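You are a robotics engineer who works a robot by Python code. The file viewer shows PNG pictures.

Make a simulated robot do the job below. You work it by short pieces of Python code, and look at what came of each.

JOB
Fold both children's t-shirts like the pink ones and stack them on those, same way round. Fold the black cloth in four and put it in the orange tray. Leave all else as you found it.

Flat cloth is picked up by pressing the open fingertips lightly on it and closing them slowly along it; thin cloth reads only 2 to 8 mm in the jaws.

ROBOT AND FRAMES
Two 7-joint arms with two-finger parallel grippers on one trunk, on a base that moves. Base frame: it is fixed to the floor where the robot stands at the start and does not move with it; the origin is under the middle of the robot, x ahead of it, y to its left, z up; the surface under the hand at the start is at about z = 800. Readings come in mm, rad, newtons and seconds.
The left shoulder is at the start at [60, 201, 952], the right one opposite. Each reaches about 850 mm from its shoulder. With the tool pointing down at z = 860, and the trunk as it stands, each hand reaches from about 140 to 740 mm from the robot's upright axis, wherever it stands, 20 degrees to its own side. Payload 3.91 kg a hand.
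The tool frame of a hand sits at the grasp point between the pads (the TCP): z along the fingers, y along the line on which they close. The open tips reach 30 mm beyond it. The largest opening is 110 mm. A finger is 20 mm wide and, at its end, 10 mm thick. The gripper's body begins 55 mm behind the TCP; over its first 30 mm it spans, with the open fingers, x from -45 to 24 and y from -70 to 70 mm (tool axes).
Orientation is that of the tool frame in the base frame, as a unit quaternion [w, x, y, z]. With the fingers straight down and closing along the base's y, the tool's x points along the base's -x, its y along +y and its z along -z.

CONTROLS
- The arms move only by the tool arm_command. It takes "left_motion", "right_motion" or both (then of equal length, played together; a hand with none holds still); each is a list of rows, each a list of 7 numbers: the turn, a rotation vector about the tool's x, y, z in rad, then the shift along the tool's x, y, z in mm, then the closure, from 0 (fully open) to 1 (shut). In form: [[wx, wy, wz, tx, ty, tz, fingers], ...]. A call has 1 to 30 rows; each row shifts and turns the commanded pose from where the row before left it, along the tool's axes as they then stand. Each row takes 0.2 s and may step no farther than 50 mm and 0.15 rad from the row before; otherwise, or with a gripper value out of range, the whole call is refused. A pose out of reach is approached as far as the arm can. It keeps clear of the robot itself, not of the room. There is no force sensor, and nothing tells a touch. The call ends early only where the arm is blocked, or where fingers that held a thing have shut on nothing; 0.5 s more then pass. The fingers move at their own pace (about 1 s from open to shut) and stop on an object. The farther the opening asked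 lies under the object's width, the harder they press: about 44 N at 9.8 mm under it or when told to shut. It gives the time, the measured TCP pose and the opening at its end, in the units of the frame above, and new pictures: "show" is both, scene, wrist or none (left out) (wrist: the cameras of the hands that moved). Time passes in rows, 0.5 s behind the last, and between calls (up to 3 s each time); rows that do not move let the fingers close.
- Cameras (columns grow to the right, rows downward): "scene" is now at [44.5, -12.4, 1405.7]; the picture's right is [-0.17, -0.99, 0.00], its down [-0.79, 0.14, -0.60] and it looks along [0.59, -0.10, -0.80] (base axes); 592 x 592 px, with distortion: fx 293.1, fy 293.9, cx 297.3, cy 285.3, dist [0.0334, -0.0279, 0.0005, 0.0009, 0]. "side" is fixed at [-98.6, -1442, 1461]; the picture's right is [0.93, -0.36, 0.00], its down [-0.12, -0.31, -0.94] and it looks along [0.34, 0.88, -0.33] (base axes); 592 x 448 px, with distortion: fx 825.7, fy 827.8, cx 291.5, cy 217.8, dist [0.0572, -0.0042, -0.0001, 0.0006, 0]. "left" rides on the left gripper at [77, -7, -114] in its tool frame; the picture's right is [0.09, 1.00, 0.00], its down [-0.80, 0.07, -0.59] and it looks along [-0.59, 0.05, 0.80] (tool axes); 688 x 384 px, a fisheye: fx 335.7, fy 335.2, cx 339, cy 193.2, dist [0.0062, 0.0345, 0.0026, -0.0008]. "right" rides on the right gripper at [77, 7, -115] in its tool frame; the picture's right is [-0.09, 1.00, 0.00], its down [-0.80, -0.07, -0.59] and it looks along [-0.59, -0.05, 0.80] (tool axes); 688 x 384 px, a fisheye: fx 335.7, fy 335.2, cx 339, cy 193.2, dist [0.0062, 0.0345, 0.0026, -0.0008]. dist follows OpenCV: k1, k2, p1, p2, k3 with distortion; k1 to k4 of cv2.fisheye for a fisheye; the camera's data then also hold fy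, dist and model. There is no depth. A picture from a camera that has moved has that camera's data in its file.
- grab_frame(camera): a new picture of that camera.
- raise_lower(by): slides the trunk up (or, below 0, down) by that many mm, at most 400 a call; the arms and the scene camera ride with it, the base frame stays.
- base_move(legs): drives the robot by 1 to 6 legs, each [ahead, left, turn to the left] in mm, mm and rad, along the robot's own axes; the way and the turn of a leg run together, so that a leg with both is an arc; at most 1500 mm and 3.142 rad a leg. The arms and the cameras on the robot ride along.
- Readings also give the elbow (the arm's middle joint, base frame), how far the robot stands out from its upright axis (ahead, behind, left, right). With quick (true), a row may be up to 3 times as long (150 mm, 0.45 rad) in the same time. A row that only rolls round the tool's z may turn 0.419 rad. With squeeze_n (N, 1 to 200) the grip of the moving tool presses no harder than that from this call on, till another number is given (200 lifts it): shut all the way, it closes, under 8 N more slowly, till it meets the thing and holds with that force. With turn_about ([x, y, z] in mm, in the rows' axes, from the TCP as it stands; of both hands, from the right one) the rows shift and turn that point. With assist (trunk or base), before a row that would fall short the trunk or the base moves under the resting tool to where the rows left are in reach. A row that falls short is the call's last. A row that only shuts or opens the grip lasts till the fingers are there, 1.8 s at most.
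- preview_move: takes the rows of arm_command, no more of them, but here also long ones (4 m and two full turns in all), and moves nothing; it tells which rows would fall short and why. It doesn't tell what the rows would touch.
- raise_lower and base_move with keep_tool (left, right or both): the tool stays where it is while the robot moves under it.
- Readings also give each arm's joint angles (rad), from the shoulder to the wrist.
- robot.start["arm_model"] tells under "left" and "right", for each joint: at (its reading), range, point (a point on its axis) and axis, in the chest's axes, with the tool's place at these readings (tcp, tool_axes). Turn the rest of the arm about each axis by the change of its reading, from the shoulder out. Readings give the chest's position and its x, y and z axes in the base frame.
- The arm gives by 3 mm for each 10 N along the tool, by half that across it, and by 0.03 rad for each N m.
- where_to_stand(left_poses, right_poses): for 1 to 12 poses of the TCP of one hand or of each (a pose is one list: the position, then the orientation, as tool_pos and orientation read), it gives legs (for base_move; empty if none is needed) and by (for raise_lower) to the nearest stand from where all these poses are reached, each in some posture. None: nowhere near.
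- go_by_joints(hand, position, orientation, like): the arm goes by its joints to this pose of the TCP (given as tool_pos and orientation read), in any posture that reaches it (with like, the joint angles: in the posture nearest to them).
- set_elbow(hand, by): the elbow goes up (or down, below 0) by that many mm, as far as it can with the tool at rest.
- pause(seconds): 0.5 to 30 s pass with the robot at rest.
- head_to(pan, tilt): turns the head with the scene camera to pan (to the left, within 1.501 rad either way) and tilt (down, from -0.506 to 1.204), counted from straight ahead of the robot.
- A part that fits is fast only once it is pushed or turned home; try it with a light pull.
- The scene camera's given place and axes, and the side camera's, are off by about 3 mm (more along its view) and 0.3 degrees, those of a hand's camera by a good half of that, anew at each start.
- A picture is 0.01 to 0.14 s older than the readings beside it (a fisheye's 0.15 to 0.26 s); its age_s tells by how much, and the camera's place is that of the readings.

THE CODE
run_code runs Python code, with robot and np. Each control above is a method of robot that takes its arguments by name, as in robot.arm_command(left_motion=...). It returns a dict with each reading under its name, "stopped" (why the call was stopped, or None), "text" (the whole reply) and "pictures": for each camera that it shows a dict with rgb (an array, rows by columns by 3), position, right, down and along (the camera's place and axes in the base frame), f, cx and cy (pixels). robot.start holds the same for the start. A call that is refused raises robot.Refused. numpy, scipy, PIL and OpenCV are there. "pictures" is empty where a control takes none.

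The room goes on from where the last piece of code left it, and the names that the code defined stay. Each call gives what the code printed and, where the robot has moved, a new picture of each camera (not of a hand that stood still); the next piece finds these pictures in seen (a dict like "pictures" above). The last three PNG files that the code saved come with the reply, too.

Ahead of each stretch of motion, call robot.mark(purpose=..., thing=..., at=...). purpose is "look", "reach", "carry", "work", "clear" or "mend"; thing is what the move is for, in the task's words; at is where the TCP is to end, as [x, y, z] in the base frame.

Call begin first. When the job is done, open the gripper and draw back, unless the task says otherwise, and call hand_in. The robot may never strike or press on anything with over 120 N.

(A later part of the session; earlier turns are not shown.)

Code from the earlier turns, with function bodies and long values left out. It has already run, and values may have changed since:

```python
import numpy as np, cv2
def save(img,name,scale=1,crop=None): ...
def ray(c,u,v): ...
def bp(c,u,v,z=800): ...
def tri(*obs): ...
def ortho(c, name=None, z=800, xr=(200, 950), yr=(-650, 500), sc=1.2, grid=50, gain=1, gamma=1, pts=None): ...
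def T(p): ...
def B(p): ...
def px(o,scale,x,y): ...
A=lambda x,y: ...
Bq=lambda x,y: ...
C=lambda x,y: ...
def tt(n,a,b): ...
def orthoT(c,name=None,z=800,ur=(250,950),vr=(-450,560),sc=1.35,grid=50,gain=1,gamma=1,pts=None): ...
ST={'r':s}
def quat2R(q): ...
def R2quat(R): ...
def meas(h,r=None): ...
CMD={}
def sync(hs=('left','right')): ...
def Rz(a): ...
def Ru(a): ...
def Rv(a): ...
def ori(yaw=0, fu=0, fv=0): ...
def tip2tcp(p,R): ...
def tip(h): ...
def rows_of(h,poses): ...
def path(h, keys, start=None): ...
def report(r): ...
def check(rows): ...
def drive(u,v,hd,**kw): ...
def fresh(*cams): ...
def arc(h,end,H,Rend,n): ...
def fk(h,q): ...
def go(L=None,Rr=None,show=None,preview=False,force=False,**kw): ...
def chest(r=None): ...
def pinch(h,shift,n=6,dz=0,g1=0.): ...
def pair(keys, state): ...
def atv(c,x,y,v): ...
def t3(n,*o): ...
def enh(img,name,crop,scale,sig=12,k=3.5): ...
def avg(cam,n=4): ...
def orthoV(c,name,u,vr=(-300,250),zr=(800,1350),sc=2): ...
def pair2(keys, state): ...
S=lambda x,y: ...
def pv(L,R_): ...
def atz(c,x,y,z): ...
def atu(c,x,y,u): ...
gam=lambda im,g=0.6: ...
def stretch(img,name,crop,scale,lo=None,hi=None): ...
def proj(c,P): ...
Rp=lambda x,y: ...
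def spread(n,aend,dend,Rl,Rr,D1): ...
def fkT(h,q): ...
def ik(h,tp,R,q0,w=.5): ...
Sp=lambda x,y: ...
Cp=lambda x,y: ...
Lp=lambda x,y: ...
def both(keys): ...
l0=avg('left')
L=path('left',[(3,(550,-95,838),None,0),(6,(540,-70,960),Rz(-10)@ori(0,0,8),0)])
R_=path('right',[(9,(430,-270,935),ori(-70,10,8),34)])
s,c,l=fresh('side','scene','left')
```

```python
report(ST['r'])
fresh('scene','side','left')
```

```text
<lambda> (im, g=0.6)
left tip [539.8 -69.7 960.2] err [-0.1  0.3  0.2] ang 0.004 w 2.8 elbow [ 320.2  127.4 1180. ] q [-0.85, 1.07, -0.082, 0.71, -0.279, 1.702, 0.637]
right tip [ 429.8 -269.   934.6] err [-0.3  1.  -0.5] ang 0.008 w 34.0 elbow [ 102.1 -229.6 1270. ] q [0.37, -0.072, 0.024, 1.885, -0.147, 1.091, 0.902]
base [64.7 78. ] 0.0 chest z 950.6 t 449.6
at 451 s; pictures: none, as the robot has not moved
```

```python
import inspect
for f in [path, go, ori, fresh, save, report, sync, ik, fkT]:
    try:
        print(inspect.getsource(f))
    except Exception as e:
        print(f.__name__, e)
print(seen.keys())
r=fresh('scene','side','left')
print(type(r))
save(gam(seen['scene']['rgb']),'a.png',1.5)
save(gam(seen['side']['rgb']),'b.png',1.5)
save(gam(seen['left']['rgb']),'c.png',1.3)
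```

```text
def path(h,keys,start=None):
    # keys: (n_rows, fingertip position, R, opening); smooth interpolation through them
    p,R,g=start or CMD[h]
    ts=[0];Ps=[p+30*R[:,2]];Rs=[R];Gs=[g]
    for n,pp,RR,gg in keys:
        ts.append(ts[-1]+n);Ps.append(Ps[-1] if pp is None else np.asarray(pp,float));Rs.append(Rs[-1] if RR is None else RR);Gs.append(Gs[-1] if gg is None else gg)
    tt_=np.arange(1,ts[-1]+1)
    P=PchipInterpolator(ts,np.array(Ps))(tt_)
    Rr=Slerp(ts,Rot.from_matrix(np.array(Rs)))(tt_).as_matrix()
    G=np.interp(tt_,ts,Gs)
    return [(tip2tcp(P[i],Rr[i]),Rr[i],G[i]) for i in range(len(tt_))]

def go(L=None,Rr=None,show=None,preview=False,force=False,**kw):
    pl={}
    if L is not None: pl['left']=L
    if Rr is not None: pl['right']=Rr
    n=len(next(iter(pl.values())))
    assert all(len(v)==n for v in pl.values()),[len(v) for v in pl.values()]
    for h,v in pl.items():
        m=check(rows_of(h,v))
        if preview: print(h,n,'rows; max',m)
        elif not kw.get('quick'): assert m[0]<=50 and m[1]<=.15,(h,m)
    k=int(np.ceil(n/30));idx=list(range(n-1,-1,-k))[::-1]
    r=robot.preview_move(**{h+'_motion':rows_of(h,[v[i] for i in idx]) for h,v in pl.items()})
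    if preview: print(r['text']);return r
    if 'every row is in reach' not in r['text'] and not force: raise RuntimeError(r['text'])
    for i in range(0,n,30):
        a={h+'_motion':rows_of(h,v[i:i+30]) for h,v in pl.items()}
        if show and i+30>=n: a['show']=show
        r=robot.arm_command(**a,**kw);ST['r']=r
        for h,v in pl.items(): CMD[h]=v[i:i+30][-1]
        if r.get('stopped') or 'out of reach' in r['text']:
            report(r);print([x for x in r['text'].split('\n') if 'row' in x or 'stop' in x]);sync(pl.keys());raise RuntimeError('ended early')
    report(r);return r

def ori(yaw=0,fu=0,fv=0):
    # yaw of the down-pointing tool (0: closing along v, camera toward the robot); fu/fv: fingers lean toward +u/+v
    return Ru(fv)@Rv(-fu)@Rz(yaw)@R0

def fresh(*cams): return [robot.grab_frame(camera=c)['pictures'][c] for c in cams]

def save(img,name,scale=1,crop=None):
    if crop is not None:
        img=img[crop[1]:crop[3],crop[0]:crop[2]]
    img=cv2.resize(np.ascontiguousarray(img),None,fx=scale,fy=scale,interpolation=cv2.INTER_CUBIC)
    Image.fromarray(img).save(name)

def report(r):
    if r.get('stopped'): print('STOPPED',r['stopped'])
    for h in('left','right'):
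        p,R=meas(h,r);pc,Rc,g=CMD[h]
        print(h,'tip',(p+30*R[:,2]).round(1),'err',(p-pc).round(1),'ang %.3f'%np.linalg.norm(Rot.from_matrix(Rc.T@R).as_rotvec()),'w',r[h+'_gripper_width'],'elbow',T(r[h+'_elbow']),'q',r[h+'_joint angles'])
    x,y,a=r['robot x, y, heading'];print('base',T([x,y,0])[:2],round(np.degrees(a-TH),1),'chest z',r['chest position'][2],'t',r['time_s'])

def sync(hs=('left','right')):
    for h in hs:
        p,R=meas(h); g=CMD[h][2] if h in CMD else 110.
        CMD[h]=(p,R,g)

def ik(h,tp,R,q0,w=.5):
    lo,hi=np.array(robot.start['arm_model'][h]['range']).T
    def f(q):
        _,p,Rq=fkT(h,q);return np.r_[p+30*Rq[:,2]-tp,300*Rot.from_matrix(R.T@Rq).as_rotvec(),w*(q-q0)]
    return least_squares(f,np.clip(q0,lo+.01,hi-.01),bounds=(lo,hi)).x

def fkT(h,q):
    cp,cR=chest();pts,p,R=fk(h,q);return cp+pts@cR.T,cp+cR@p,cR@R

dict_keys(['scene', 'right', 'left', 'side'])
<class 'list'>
at 451 s; pictures: a.png, b.png, c.png
```

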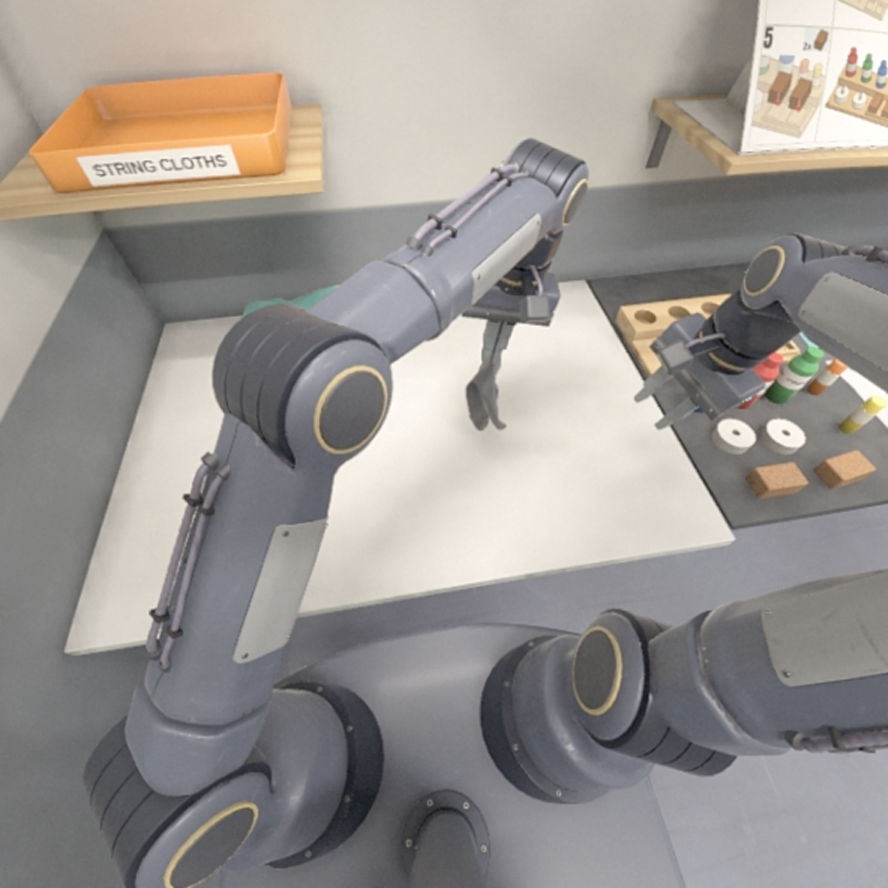

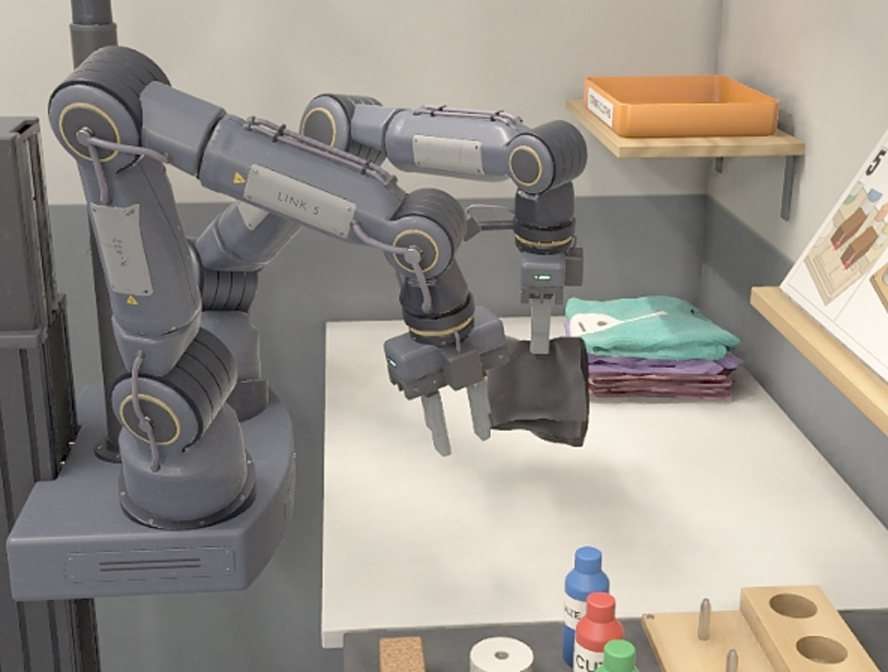

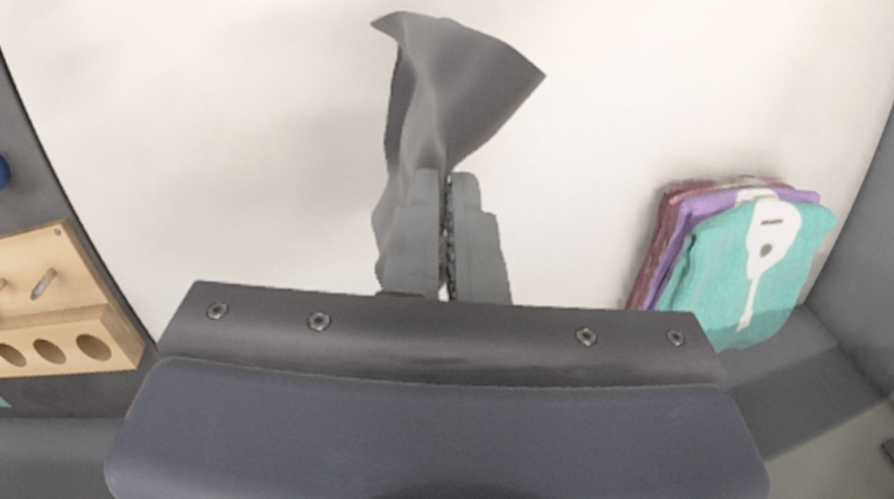

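```python
print(robot.start['arm_model']['left']['range'])
q=np.array(ST['r']['left_joint angles'])
H=185
for tp,R in [((545,-20,1190),ori(-30,10,5)),((570,130,1300),ori(-65,30,0)),((620,250,1345),ori(-90,45,0)),((740,283,1345),ori(-90,50,0)),((830,283,1320),ori(-90,50,0)),((835,283,1277),ori(-90,45,0)),((790,283,1215),ori(-90,40,0)),((745,283,1180),ori(-90,35,0))]:
    t=np.array(tp,float)-[0,0,H]
    q=ik('left',t,R,q)
    pts,p,Rq=fkT('left',q)
    print(tp,q.round(2),'err',np.linalg.norm(p+30*Rq[:,2]-t).round(1),'elbow',(pts[3]+[0,0,H]).round(),'wrist',(pts[5]+[0,0,H]).round())
print(ST['r']['text'])
```

```text
[[-2.25147, 2.25147], [-1.46608, 2.05949], [-2.56563, 2.56563], [0.03491, 2.6529], [-2.86234, 2.86234], [-2.00713, 2.00713], [-3.00197, 3.00197]]
(545, -20, 1190) [-0.83  0.82 -0.04  0.99 -0.4   1.53  0.29] err 0.0 elbow [ 292.  188. 1416.] wrist [ 504.  -40. 1421.]
(570, 130, 1300) [-0.69  0.33 -0.01  1.32 -0.6   1.3  -0.44] err 0.0 elbow [ 211.  322. 1460.] wrist [ 452.  130. 1503.]
(620, 250, 1345) [-0.5   0.15 -0.07  1.39 -0.64  1.02 -1.1 ] err 0.0 elbow [ 171.  370. 1459.] wrist [ 454.  250. 1511.]
(740, 283, 1345) [-0.29  0.43 -0.04  1.04 -0.53  0.9  -1.31] err 0.0 elbow [ 260.  346. 1439.] wrist [ 560.  283. 1496.]
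(830, 283, 1320) [-0.21  0.76  0.    0.58 -0.47  0.99 -1.44] err 0.0 elbow [ 353.  318. 1383.] wrist [ 650.  283. 1471.]
(835, 283, 1277) [-0.18  0.82  0.01  0.56 -0.45  1.03 -1.45] err 0.0 elbow [ 368.  316. 1368.] wrist [ 669.  283. 1443.]
(790, 283, 1215) [-0.17  0.67 -0.02  0.97 -0.47  0.88 -1.35] err 0.0 elbow [ 331.  336. 1398.] wrist [ 639.  283. 1395.]
(745, 283, 1180) [-0.18  0.58 -0.04  1.18 -0.48  0.84 -1.3 ] err 0.0 elbow [ 307.  345. 1413.] wrist [ 610.  283. 1372.]
time_s: 449.6
left_tool_pos: [497.2, -221.3, 989.9]
left_orientation: [0.014, 0.225, 0.972, 0.068]
left_gripper_width: 2.8
left_joint angles: [-0.85, 1.07, -0.082, 0.71, -0.279, 1.702, 0.637]
left_elbow: [343.0, 33.0, 1180.0]
right_tool_pos: [331.4, -380.7, 963.8]
right_orientation: [0.048, 0.681, 0.723, 0.103]
right_gripper_width: 34.0
right_joint angles: [0.37, -0.072, 0.024, 1.885, -0.147, 1.091, 0.902]
right_elbow: [34.0, -249.0, 1270.0]
left joints allow a turn about the tool's z of: [3.84, -2.618]
right joints allow a turn about the tool's z of: [2.094, -3.84]
trunk travel left (down, up): [-394.0, 196.0]
robot x, y, heading: [83.9, 56.8, -0.282]
stands out: [520.0, 290.0, 300.0, 430.0]
chest position: [85.2, 56.9, 950.6]
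chest axes: [[0.9599, -0.2804, -0.0013], [0.2804, 0.9599, 0.0013], [0.0009, -0.0016, 1.0]]
head pan, tilt: [-0.171, 0.93]
at 451 s; pictures: none, as the robot has not moved
```

```python
robot.mark(purpose='carry',thing='black cloth',at=B([770,283,1350]).tolist())
r=robot.raise_lower(by=185);ST['r']=r;sync();print(r.get('stopped'));report(r)
g=CMD['left'][2];print('grip',g)
L=path('left',[(7,(560,40,1245),ori(-42,18,3),None),(7,(605,200,1330),ori(-75,36,0),None),(5,(690,275,1347),ori(-90,45,0),None),(5,(790,283,1335),ori(-90,45,0),None)])
go(L,preview=True)
```

```text
None
left tip [ 540.3  -69.7 1144.3] err [0. 0. 0.] ang 0.000 w 2.8 elbow [ 321.8  128.9 1364. ] q [-0.841, 1.068, -0.058, 0.714, -0.297, 1.702, 0.646]
right tip [ 430.4 -269.4 1118.7] err [0. 0. 0.] ang 0.000 w 34.0 elbow [ 102.8 -228.4 1456. ] q [0.407, -0.068, 0.058, 1.885, -0.143, 1.091, 0.899]
base [64.7 78. ] 0.0 chest z 1135.6 t 453.5
grip 0.0
left 24 rows; max (28.9, 0.091)
every row is in reach
at 454 s; pictures: scene, right, left, side
```

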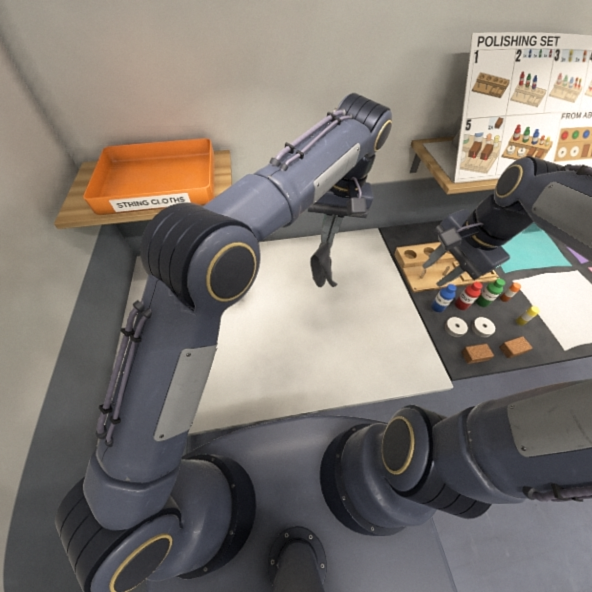

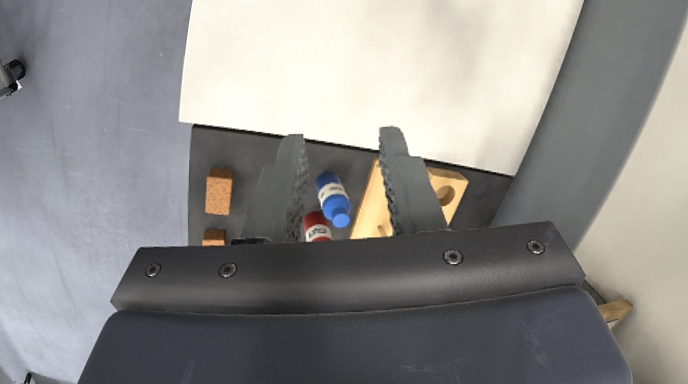

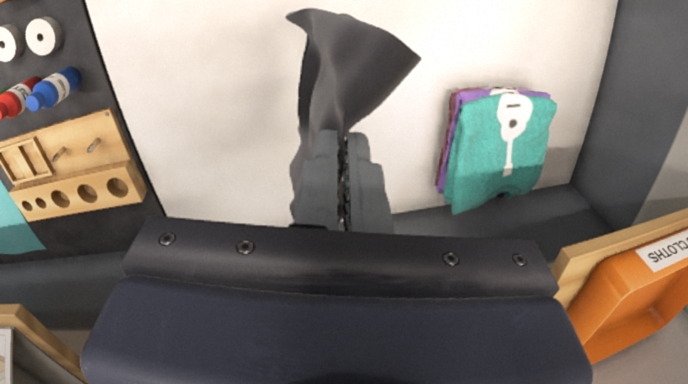

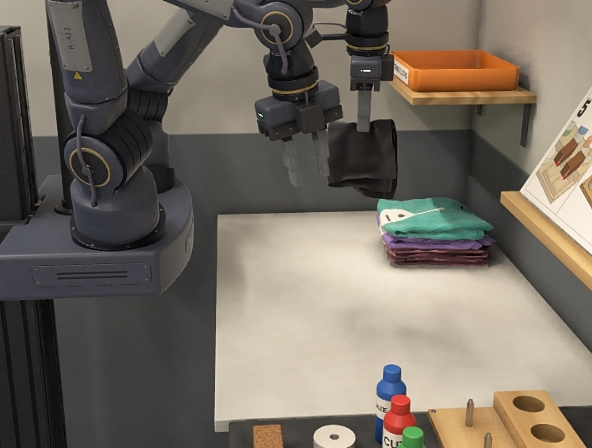

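```python
tray0=seen['scene'];tray0s=seen['side']
for nm,(x,y) in dict(nl=(84,197),nr=(211,186),fl=(103,147),fr=(211,139)).items():
    print(nm,T(bp(tray0,x,y,1206)).round())
go(L[:16])
e=T(ST['r']['left_elbow'])
if e[1]<410: go(L[16:])
c=fresh('scene','side','left')
save(gam(c[0]['rgb']),'a.png',3,(30,20,330,300))
save(gam(c[1]['rgb']),'b.png',3,(320,0,592,160))
save(gam(c[2]['rgb']),'c.png',1.4)
```

```text
nl [ 692.  414. 1206.]
nr [ 686.  154. 1206.]
fl [ 893.  417. 1206.]
fr [ 886.  154. 1206.]
left tip [ 632.9  238.5 1340.8] err [-0.3  0.7  1. ] ang 0.009 w 2.8 elbow [ 199.8  359.  1456. ] q [-0.456, 0.248, -0.007, 1.258, -0.604, 1.14, -0.976]
right tip [ 430.2 -268.8 1119.6] err [-0.2  0.7  0.9] ang 0.003 w 34.0 elbow [ 103.1 -229.3 1456. ] q [0.407, -0.068, 0.056, 1.883, -0.143, 1.093, 0.899]
base [64.7 78. ] 0.0 chest z 1135.6 t 457.3
left tip [ 789.5  282.8 1337. ] err [-0.6 -0.2  1.9] ang 0.004 w 2.8 elbow [ 329.2  325.8 1402. ] q [-0.236, 0.668, 0.021, 0.639, -0.482, 1.121, -1.421]
right tip [ 429.8 -268.6 1119.8] err [-0.7  0.8  1.1] ang 0.003 w 34.0 elbow [ 101.8 -228.7 1456. ] q [0.407, -0.072, 0.056, 1.885, -0.141, 1.093, 0.897]
base [64.7 78. ] 0.0 chest z 1135.6 t 459.6
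at 460 s; pictures: scene, left, side, a.png, b.png, c.png
```

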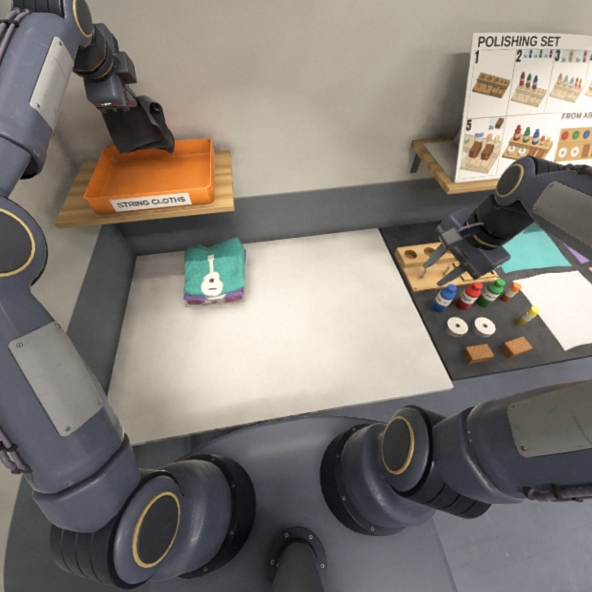

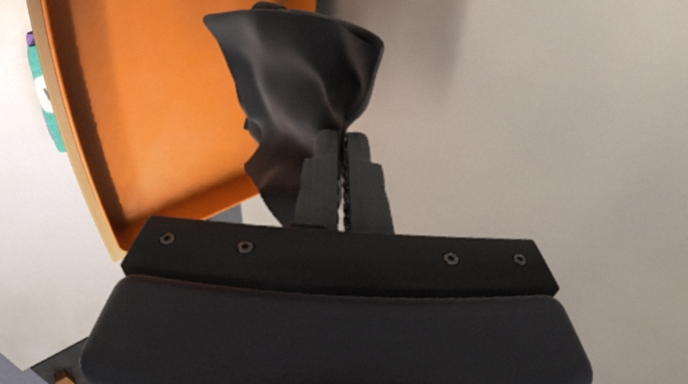

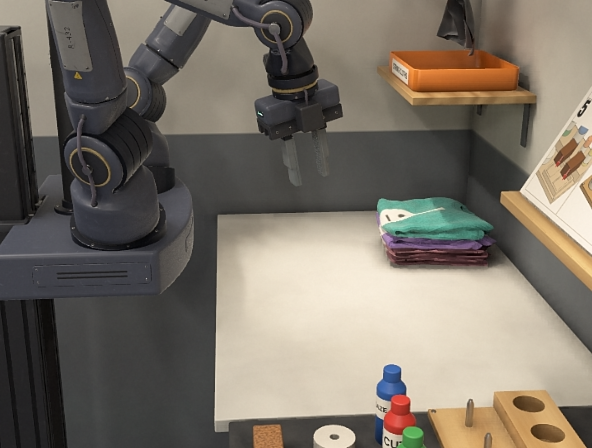

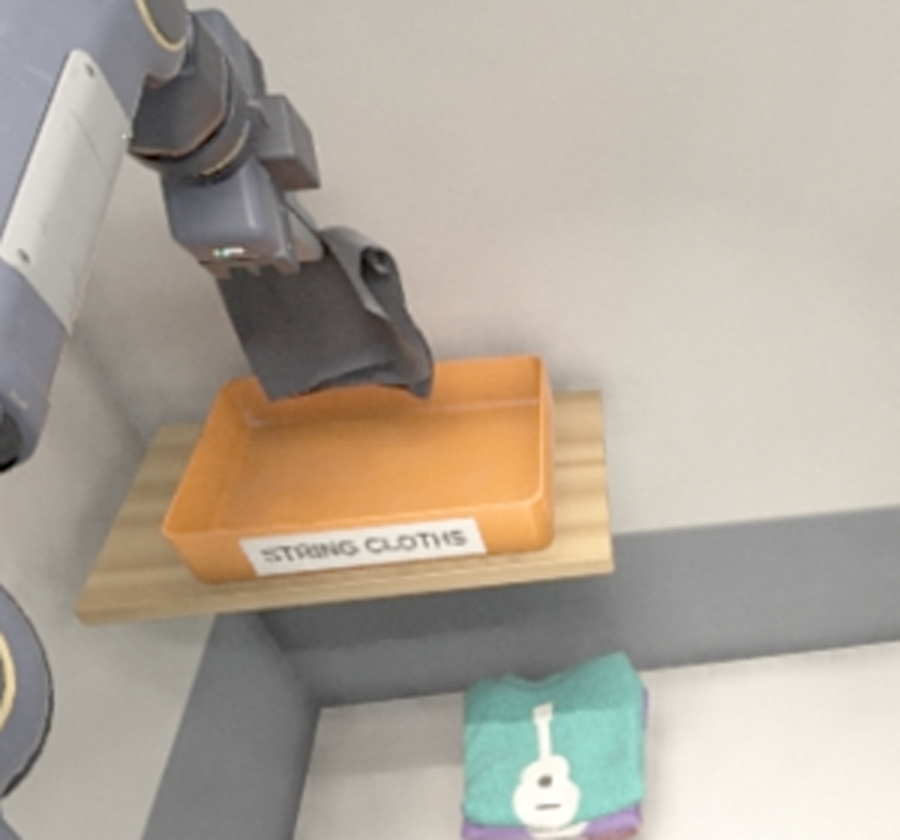

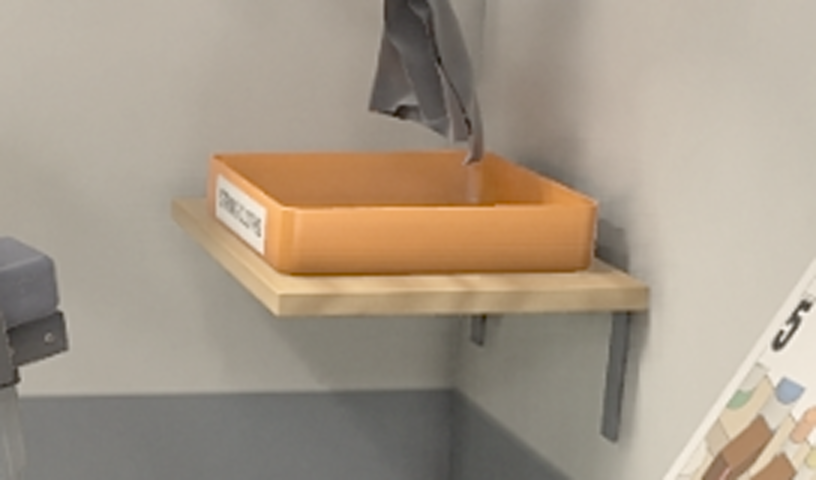

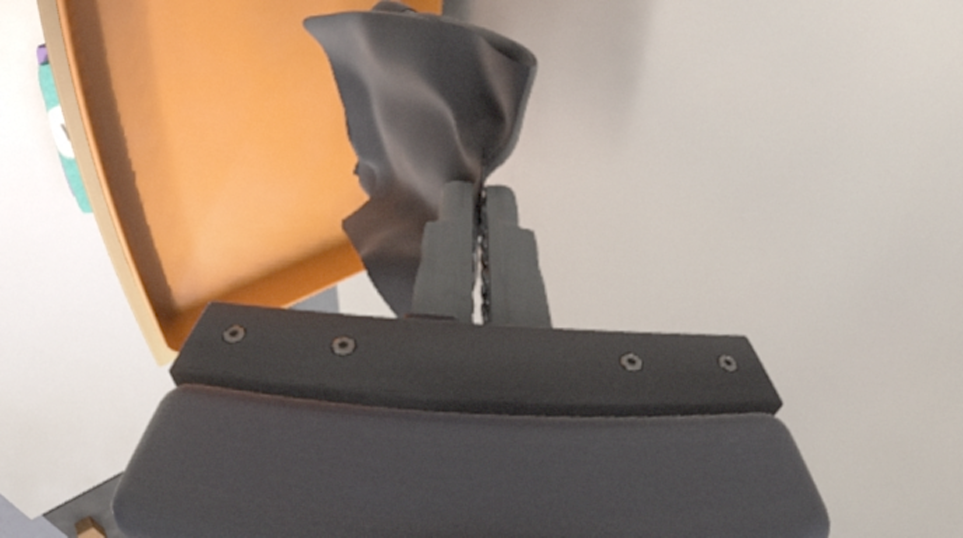

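```python
c=fresh('scene','side','left')
t3('low right',(c[0],171.7,152.7),(c[1],476.7,54))
t3('low left',(c[0],30+272/3,20+398/3),(c[1],320+370/3,110/3))
t3('low left2',(c[0],30+272/3,20+398/3),(c[1],320+445/3,135/3))
stretch(avg('side')['rgb'] if isinstance(avg('side'),dict) else avg('side'),'b.png',(425,0,505,70),10,10,120)
a=avg('scene');a=a['rgb'] if isinstance(a,dict) else a
stretch(a,'a.png',(90,80,190,165),9,10,120)
```

```text
low right [ 824.   245.3 1215.1] [2.2, 2.2]
low left [ 780.7  339.6 1242.7] [2.4, 2.4]
low left2 [ 840.7  363.1 1217.1] [2.3, 2.3]
at 462 s; pictures: b.png, a.png
```

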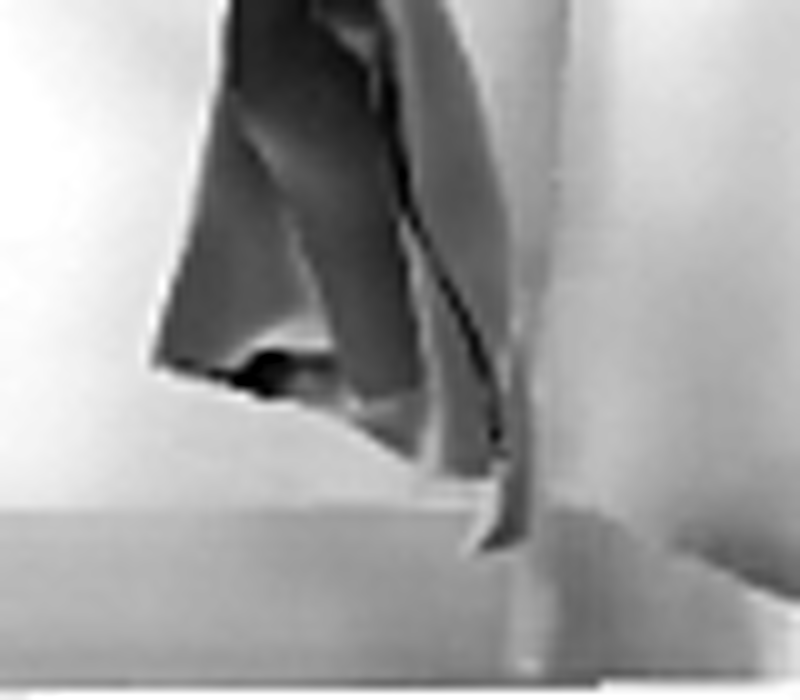

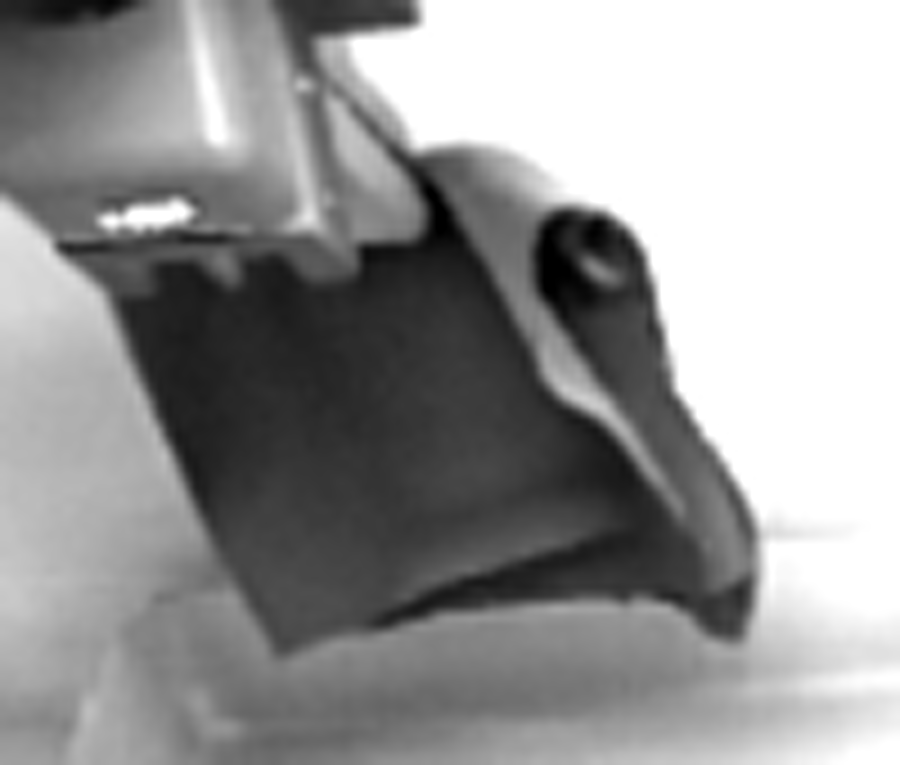

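```python
robot.mark(purpose='carry',thing='black cloth',at=B([729,283,1204]).tolist())
L=path('left',[(4,(833,281,1303),ori(-90,45,0),None),(2,(828,281,1284),ori(-90,45,0),None),(3,(802,281,1269),ori(-90,43,0),None),(3,(773,281,1244),ori(-90,38,0),None),(3,(749,281,1211),ori(-90,31,0),None),(4,(744,281,1179),ori(-90,29,0),None)])
go(L)
c=fresh('scene','side','left')
a=avg('scene');a=a['rgb'] if isinstance(a,dict) else a
save(gam(a),'a.png',5,(60,80,240,230))
save(gam(c[1]['rgb']),'b.png',4,(350,0,560,120))
save(gam(c[2]['rgb']),'c.png',1.4)
```

```text
left tip [ 745.3  280.5 1180.7] err [ 1.2 -0.5  1.7] ang 0.005 w 2.8 elbow [ 322.2  342.5 1403. ] q [-0.169, 0.634, -0.002, 1.054, -0.459, 1.016, -1.337]
right tip [ 430.4 -268.6 1119.6] err [-0.   0.8  0.9] ang 0.003 w 34.0 elbow [ 102.8 -228.4 1456. ] q [0.407, -0.07, 0.056, 1.883, -0.141, 1.093, 0.899]
base [64.7 78. ] 0.0 chest z 1135.6 t 466.0
at 466 s; pictures: scene, left, side, a.png, b.png, c.png
```

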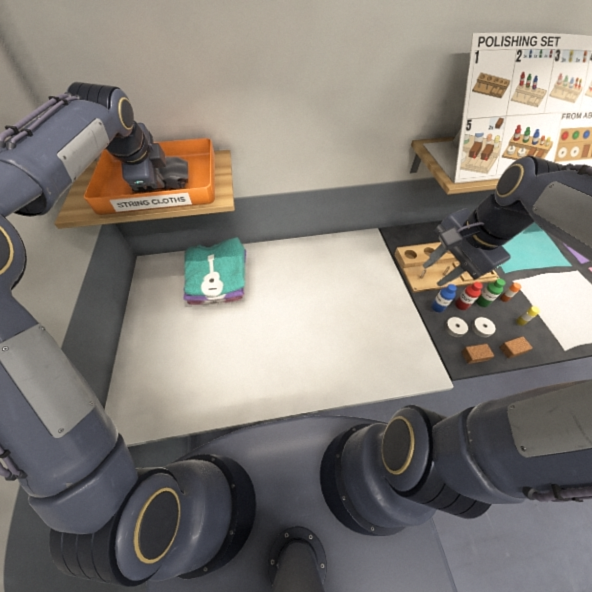

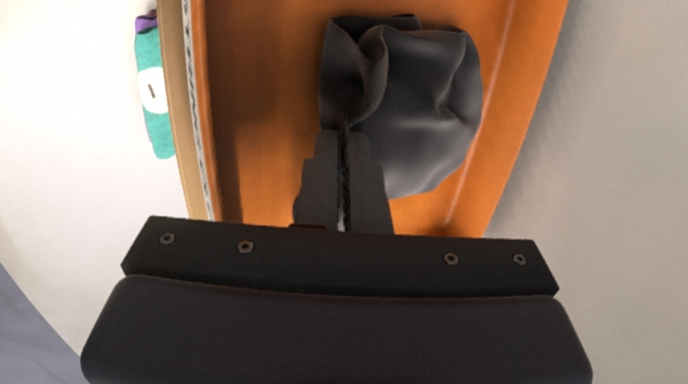

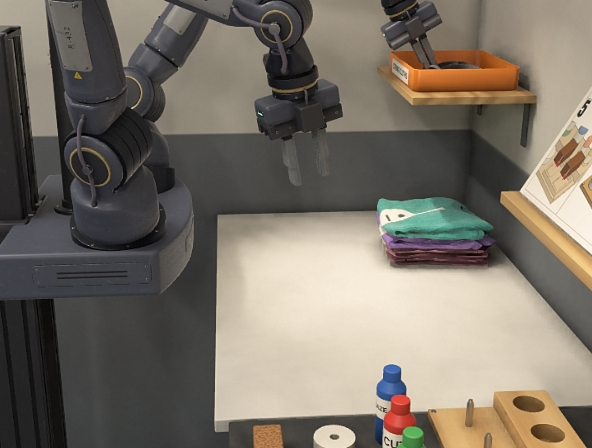

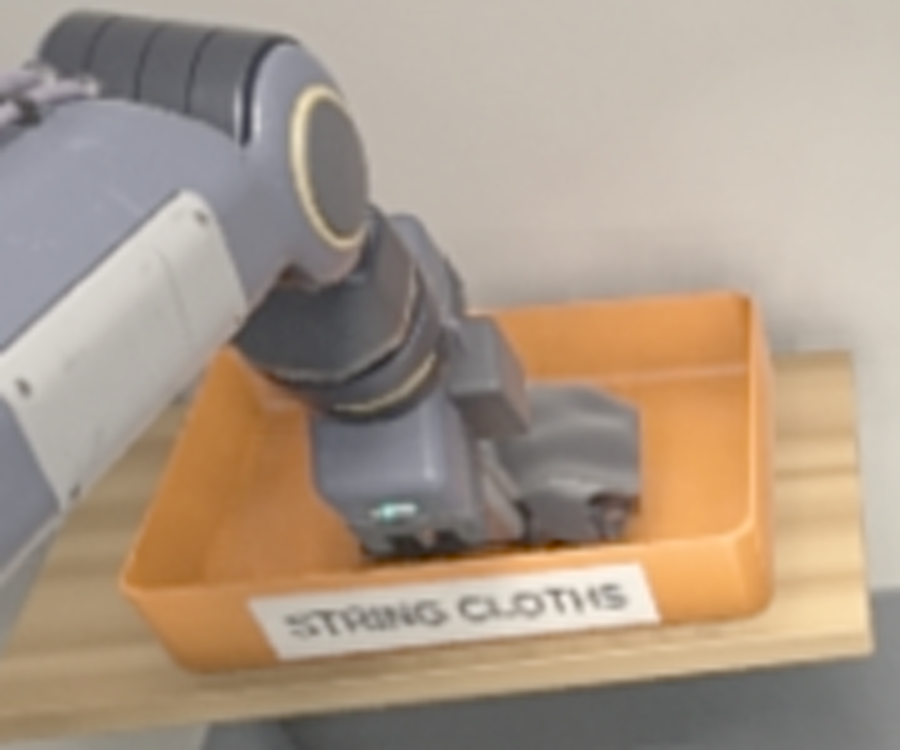

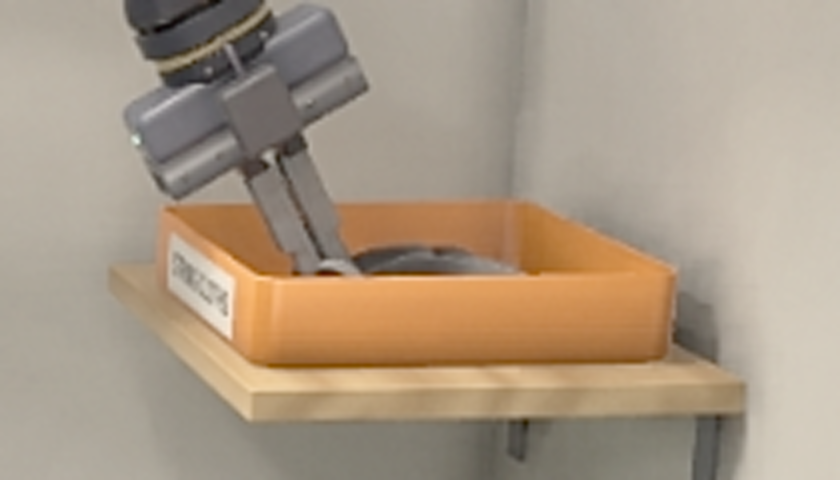

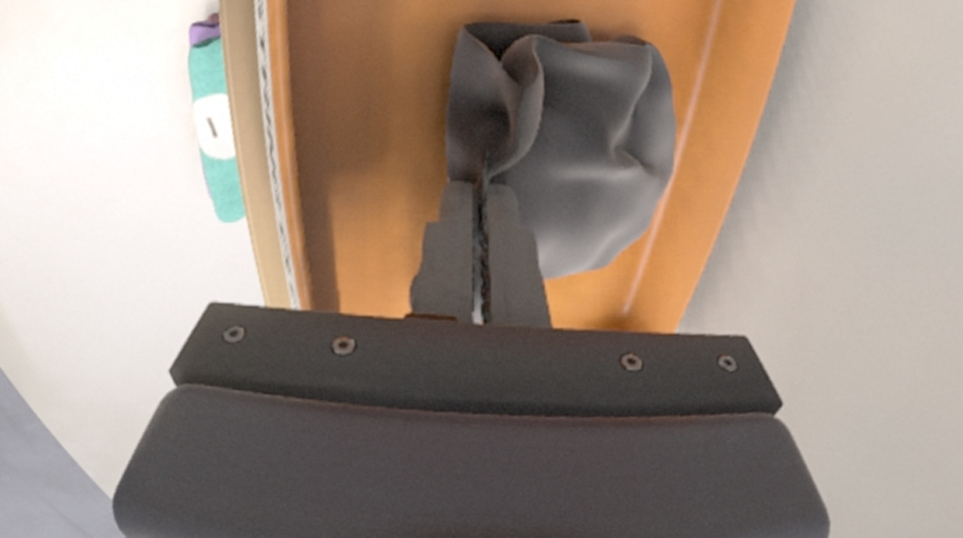

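```python
def av(cam):
    a=avg(cam);return a['rgb'] if isinstance(a,dict) else a
c=fresh('scene','side','left')
stretch(av('left'),'c.png',(280,0,520,230),4,10,140)
stretch(av('scene'),'a.png',(130,140,210,200),11,10,120)
stretch(av('side'),'b.png',(410,45,500,85),10,10,120)
for x,y in [(335,15),(415,14),(465,32),(482,90),(470,150),(440,187),(400,197)]:
    print((x,y),[T(bp(c[2],x,y,z)).round() for z in (1164,1180,1195)])
for x,y in [(188,161),(176,157),(167,157),(188,182),(185,187)]:
    print((x,y),[T(bp(c[0],x,y,z)).round() for z in (1164,1180,1195)])
for x,y in [(445,63),(455,61),(470,64),(480,67)]:
    print((x,y),atv(c[1],x,y,280).round())
```

```text
(335, 15) [array([ 747.,  340., 1164.]), array([ 738.,  342., 1180.]), array([ 729.,  343., 1195.])]
(415, 14) [array([ 795.,  343., 1164.]), array([ 780.,  344., 1180.]), array([ 767.,  346., 1195.])]
(465, 32) [array([ 838.,  336., 1164.]), array([ 819.,  338., 1180.]), array([ 801.,  340., 1195.])]
(482, 90) [array([ 872.,  295., 1164.]), array([ 849.,  302., 1180.]), array([ 827.,  309., 1195.])]
(470, 150) [array([ 880.,  243., 1164.]), array([ 856.,  256., 1180.]), array([ 833.,  269., 1195.])]
(440, 187) [array([ 855.,  213., 1164.]), array([ 834.,  230., 1180.]), array([ 814.,  245., 1195.])]
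(400, 197) [array([ 812.,  216., 1164.]), array([ 796.,  232., 1180.]), array([ 780.,  247., 1195.])]
(188, 161) [array([ 868.,  224., 1164.]), array([ 839.,  218., 1180.]), array([ 812.,  212., 1195.])]
(176, 157) [array([ 892.,  256., 1164.]), array([ 863.,  249., 1180.]), array([ 835.,  242., 1195.])]
(167, 157) [array([ 896.,  279., 1164.]), array([ 867.,  271., 1180.]), array([ 839.,  264., 1195.])]
(188, 182) [array([ 774.,  220., 1164.]), array([ 749.,  214., 1180.]), array([ 726.,  209., 1195.])]
(185, 187) [array([ 755.,  226., 1164.]), array([ 731.,  220., 1180.]), array([ 708.,  215., 1195.])]
(445, 63) [ 770.  280. 1195.]
(455, 61) [ 791.  280. 1198.]
(470, 64) [ 823.  280. 1192.]
(480, 67) [ 845.  280. 1185.]
at 466 s; pictures: c.png, a.png, b.png
```

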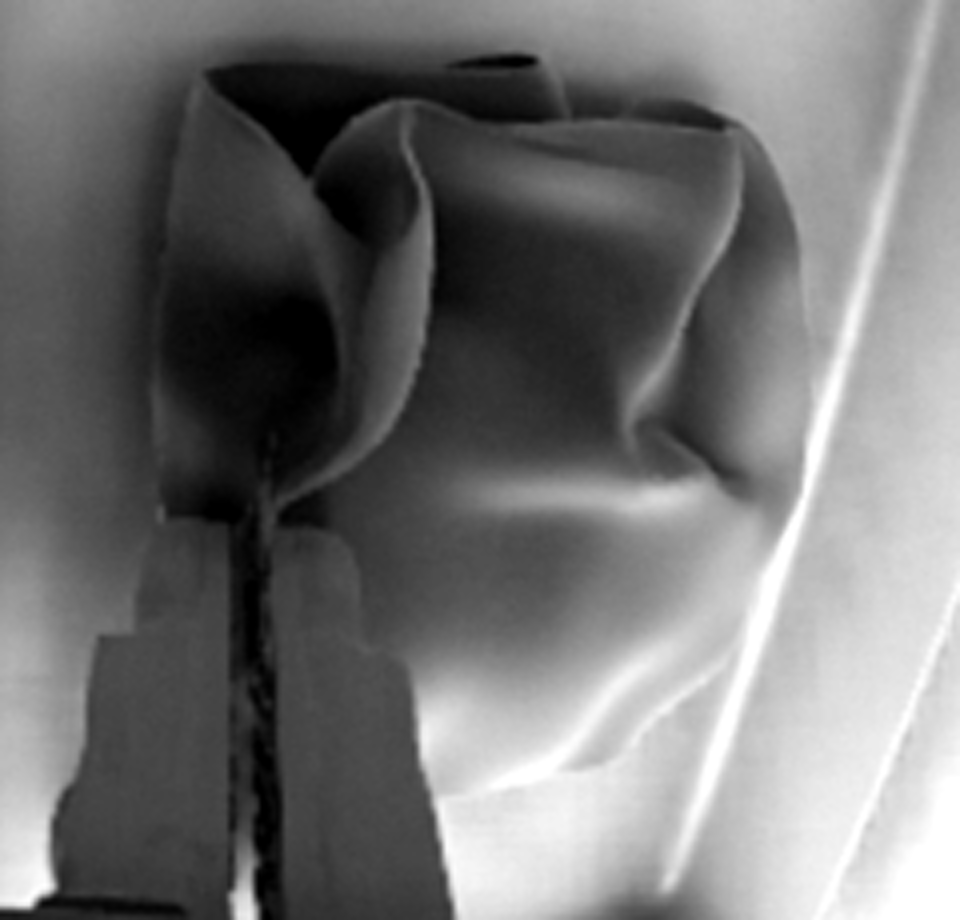

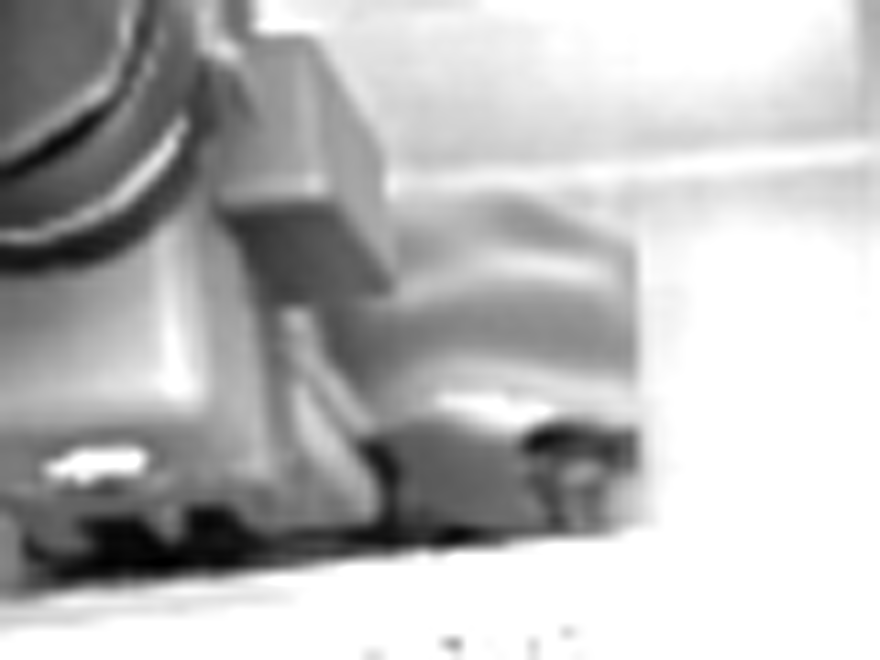

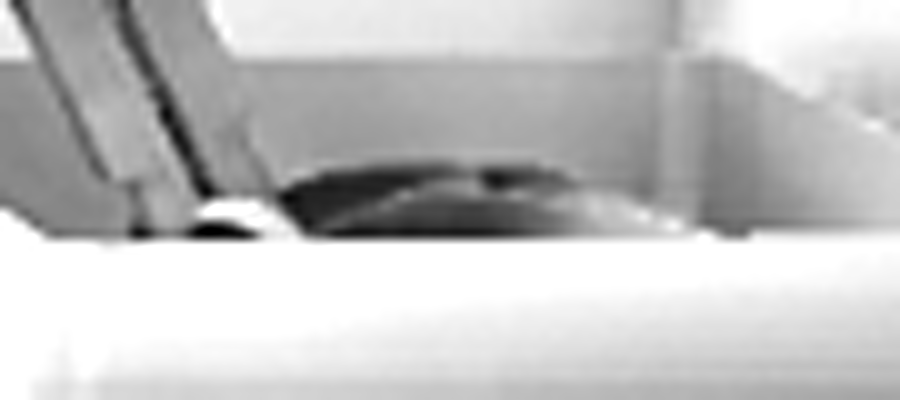

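```python
robot.mark(purpose='mend',thing='black cloth',at=B([622,283,1350]).tolist())
L=path('left',[(3,(756,281,1235),ori(-90,28,0),None),(3,(752,281,1305),ori(-90,28,0),None),(3,(700,281,1345),ori(-90,25,0),None),(4,(632,281,1325),ori(-90,20,0),None)])
go(L)
c=fresh('scene','side','left')
stretch(av('scene'),'a.png',(60,100,200,230),6,10,140)
stretch(av('side'),'b.png',(330,0,460,110),7,10,140)
stretch(av('left'),'c.png',(180,0,480,240),3,10,140)
```

```text
left tip [ 631.9  281.3 1325.6] err [-0.2  0.3  0.5] ang 0.006 w 2.8 elbow [ 262.5  344.  1438.1] q [-0.311, 0.442, 0.014, 0.866, -0.433, 1.58, -1.37]
right tip [ 430.3 -268.7 1119.6] err [-0.   0.8  0.9] ang 0.004 w 34.0 elbow [ 103.1 -229.3 1456. ] q [0.407, -0.068, 0.056, 1.883, -0.143, 1.093, 0.899]
base [64.7 78. ] 0.0 chest z 1135.6 t 469.1
at 470 s; pictures: scene, left, side, a.png, b.png, c.png
```

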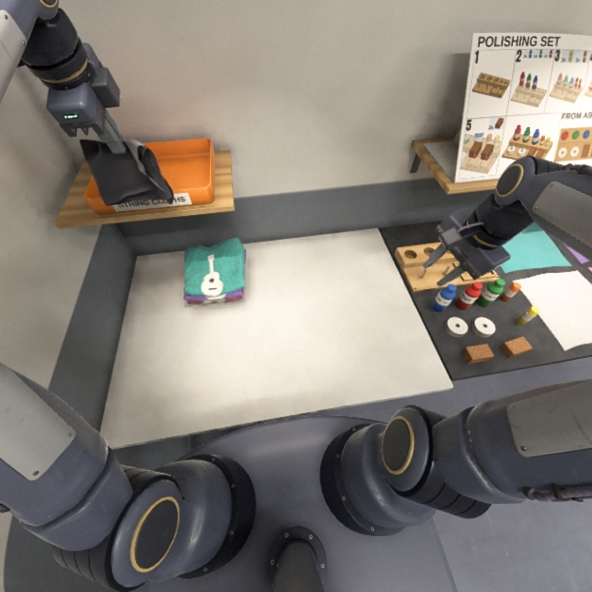

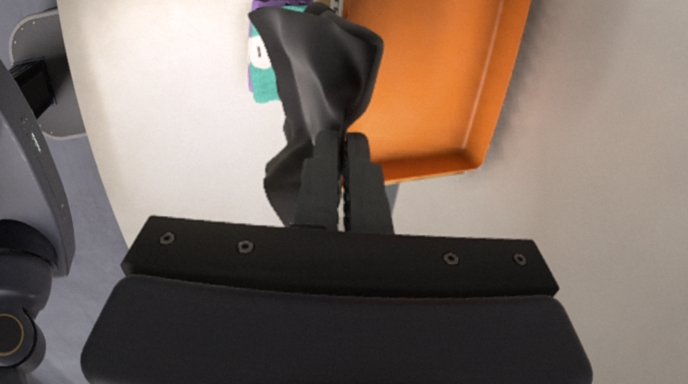

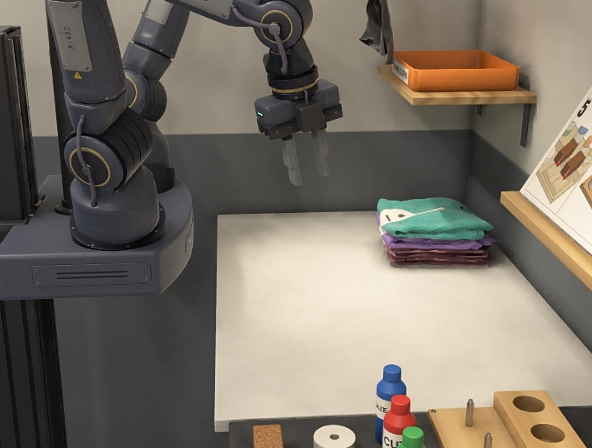

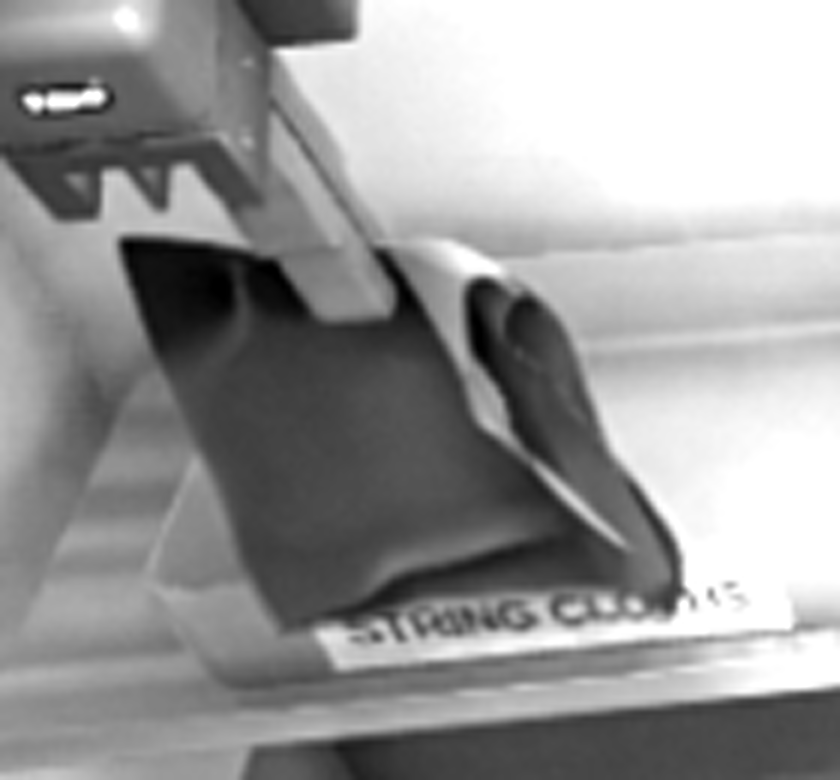

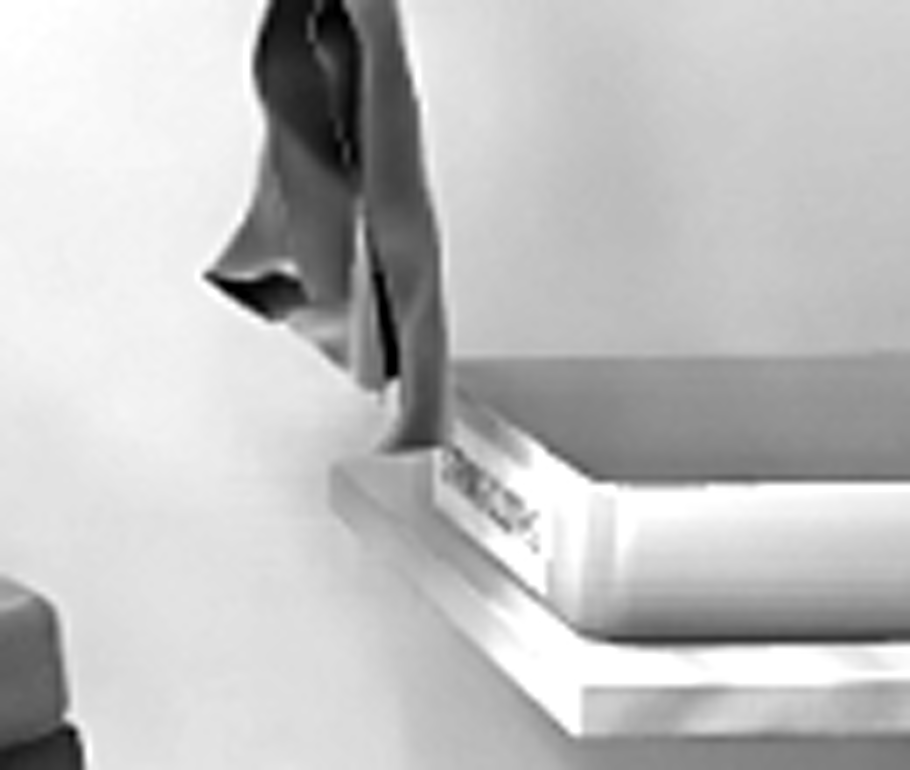

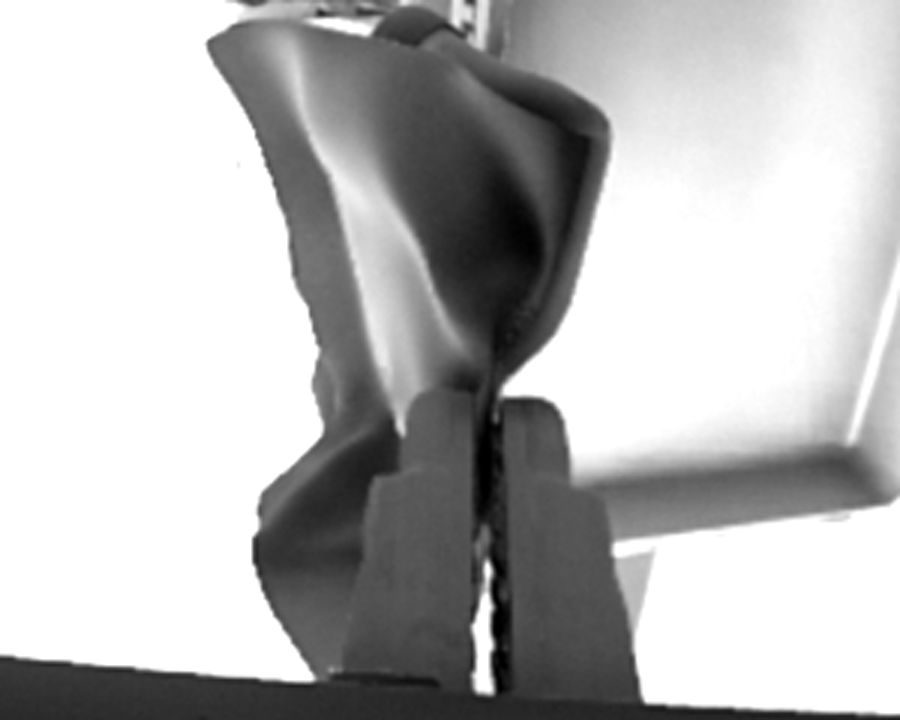

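```python
robot.mark(purpose='carry',thing='black cloth',at=B([818,283,1208]).tolist())
L=path('left',[(3,(642,283,1286),ori(-90,20,0),None),(4,(700,283,1258),ori(-90,22,0),None),(4,(760,283,1226),ori(-90,26,0),None),(4,(810,283,1203),ori(-90,32,0),None),(4,(836,283,1186),ori(-90,35,0),None)])
go(L)
c=fresh('scene','side','left')
stretch(av('scene'),'a.png',(90,110,220,220),7,10,140)
stretch(av('side'),'b.png',(380,0,530,100),6,10,160)
stretch(av('left'),'c.png',(120,0,480,260),2.7,10,140)
```

```text
left tip [ 837.   282.6 1188.4] err [ 0.9 -0.4  2.3] ang 0.004 w 2.8 elbow [ 391.2  316.7 1341. ] q [-0.138, 0.92, 0.012, 0.564, -0.428, 1.091, -1.45]
right tip [ 430.3 -268.7 1119.6] err [-0.1  0.8  0.9] ang 0.003 w 34.0 elbow [ 101.8 -228.7 1456. ] q [0.407, -0.072, 0.056, 1.885, -0.141, 1.093, 0.897]
base [64.7 78. ] 0.0 chest z 1135.6 t 474.1
at 474 s; pictures: scene, left, side, a.png, b.png, c.png
```

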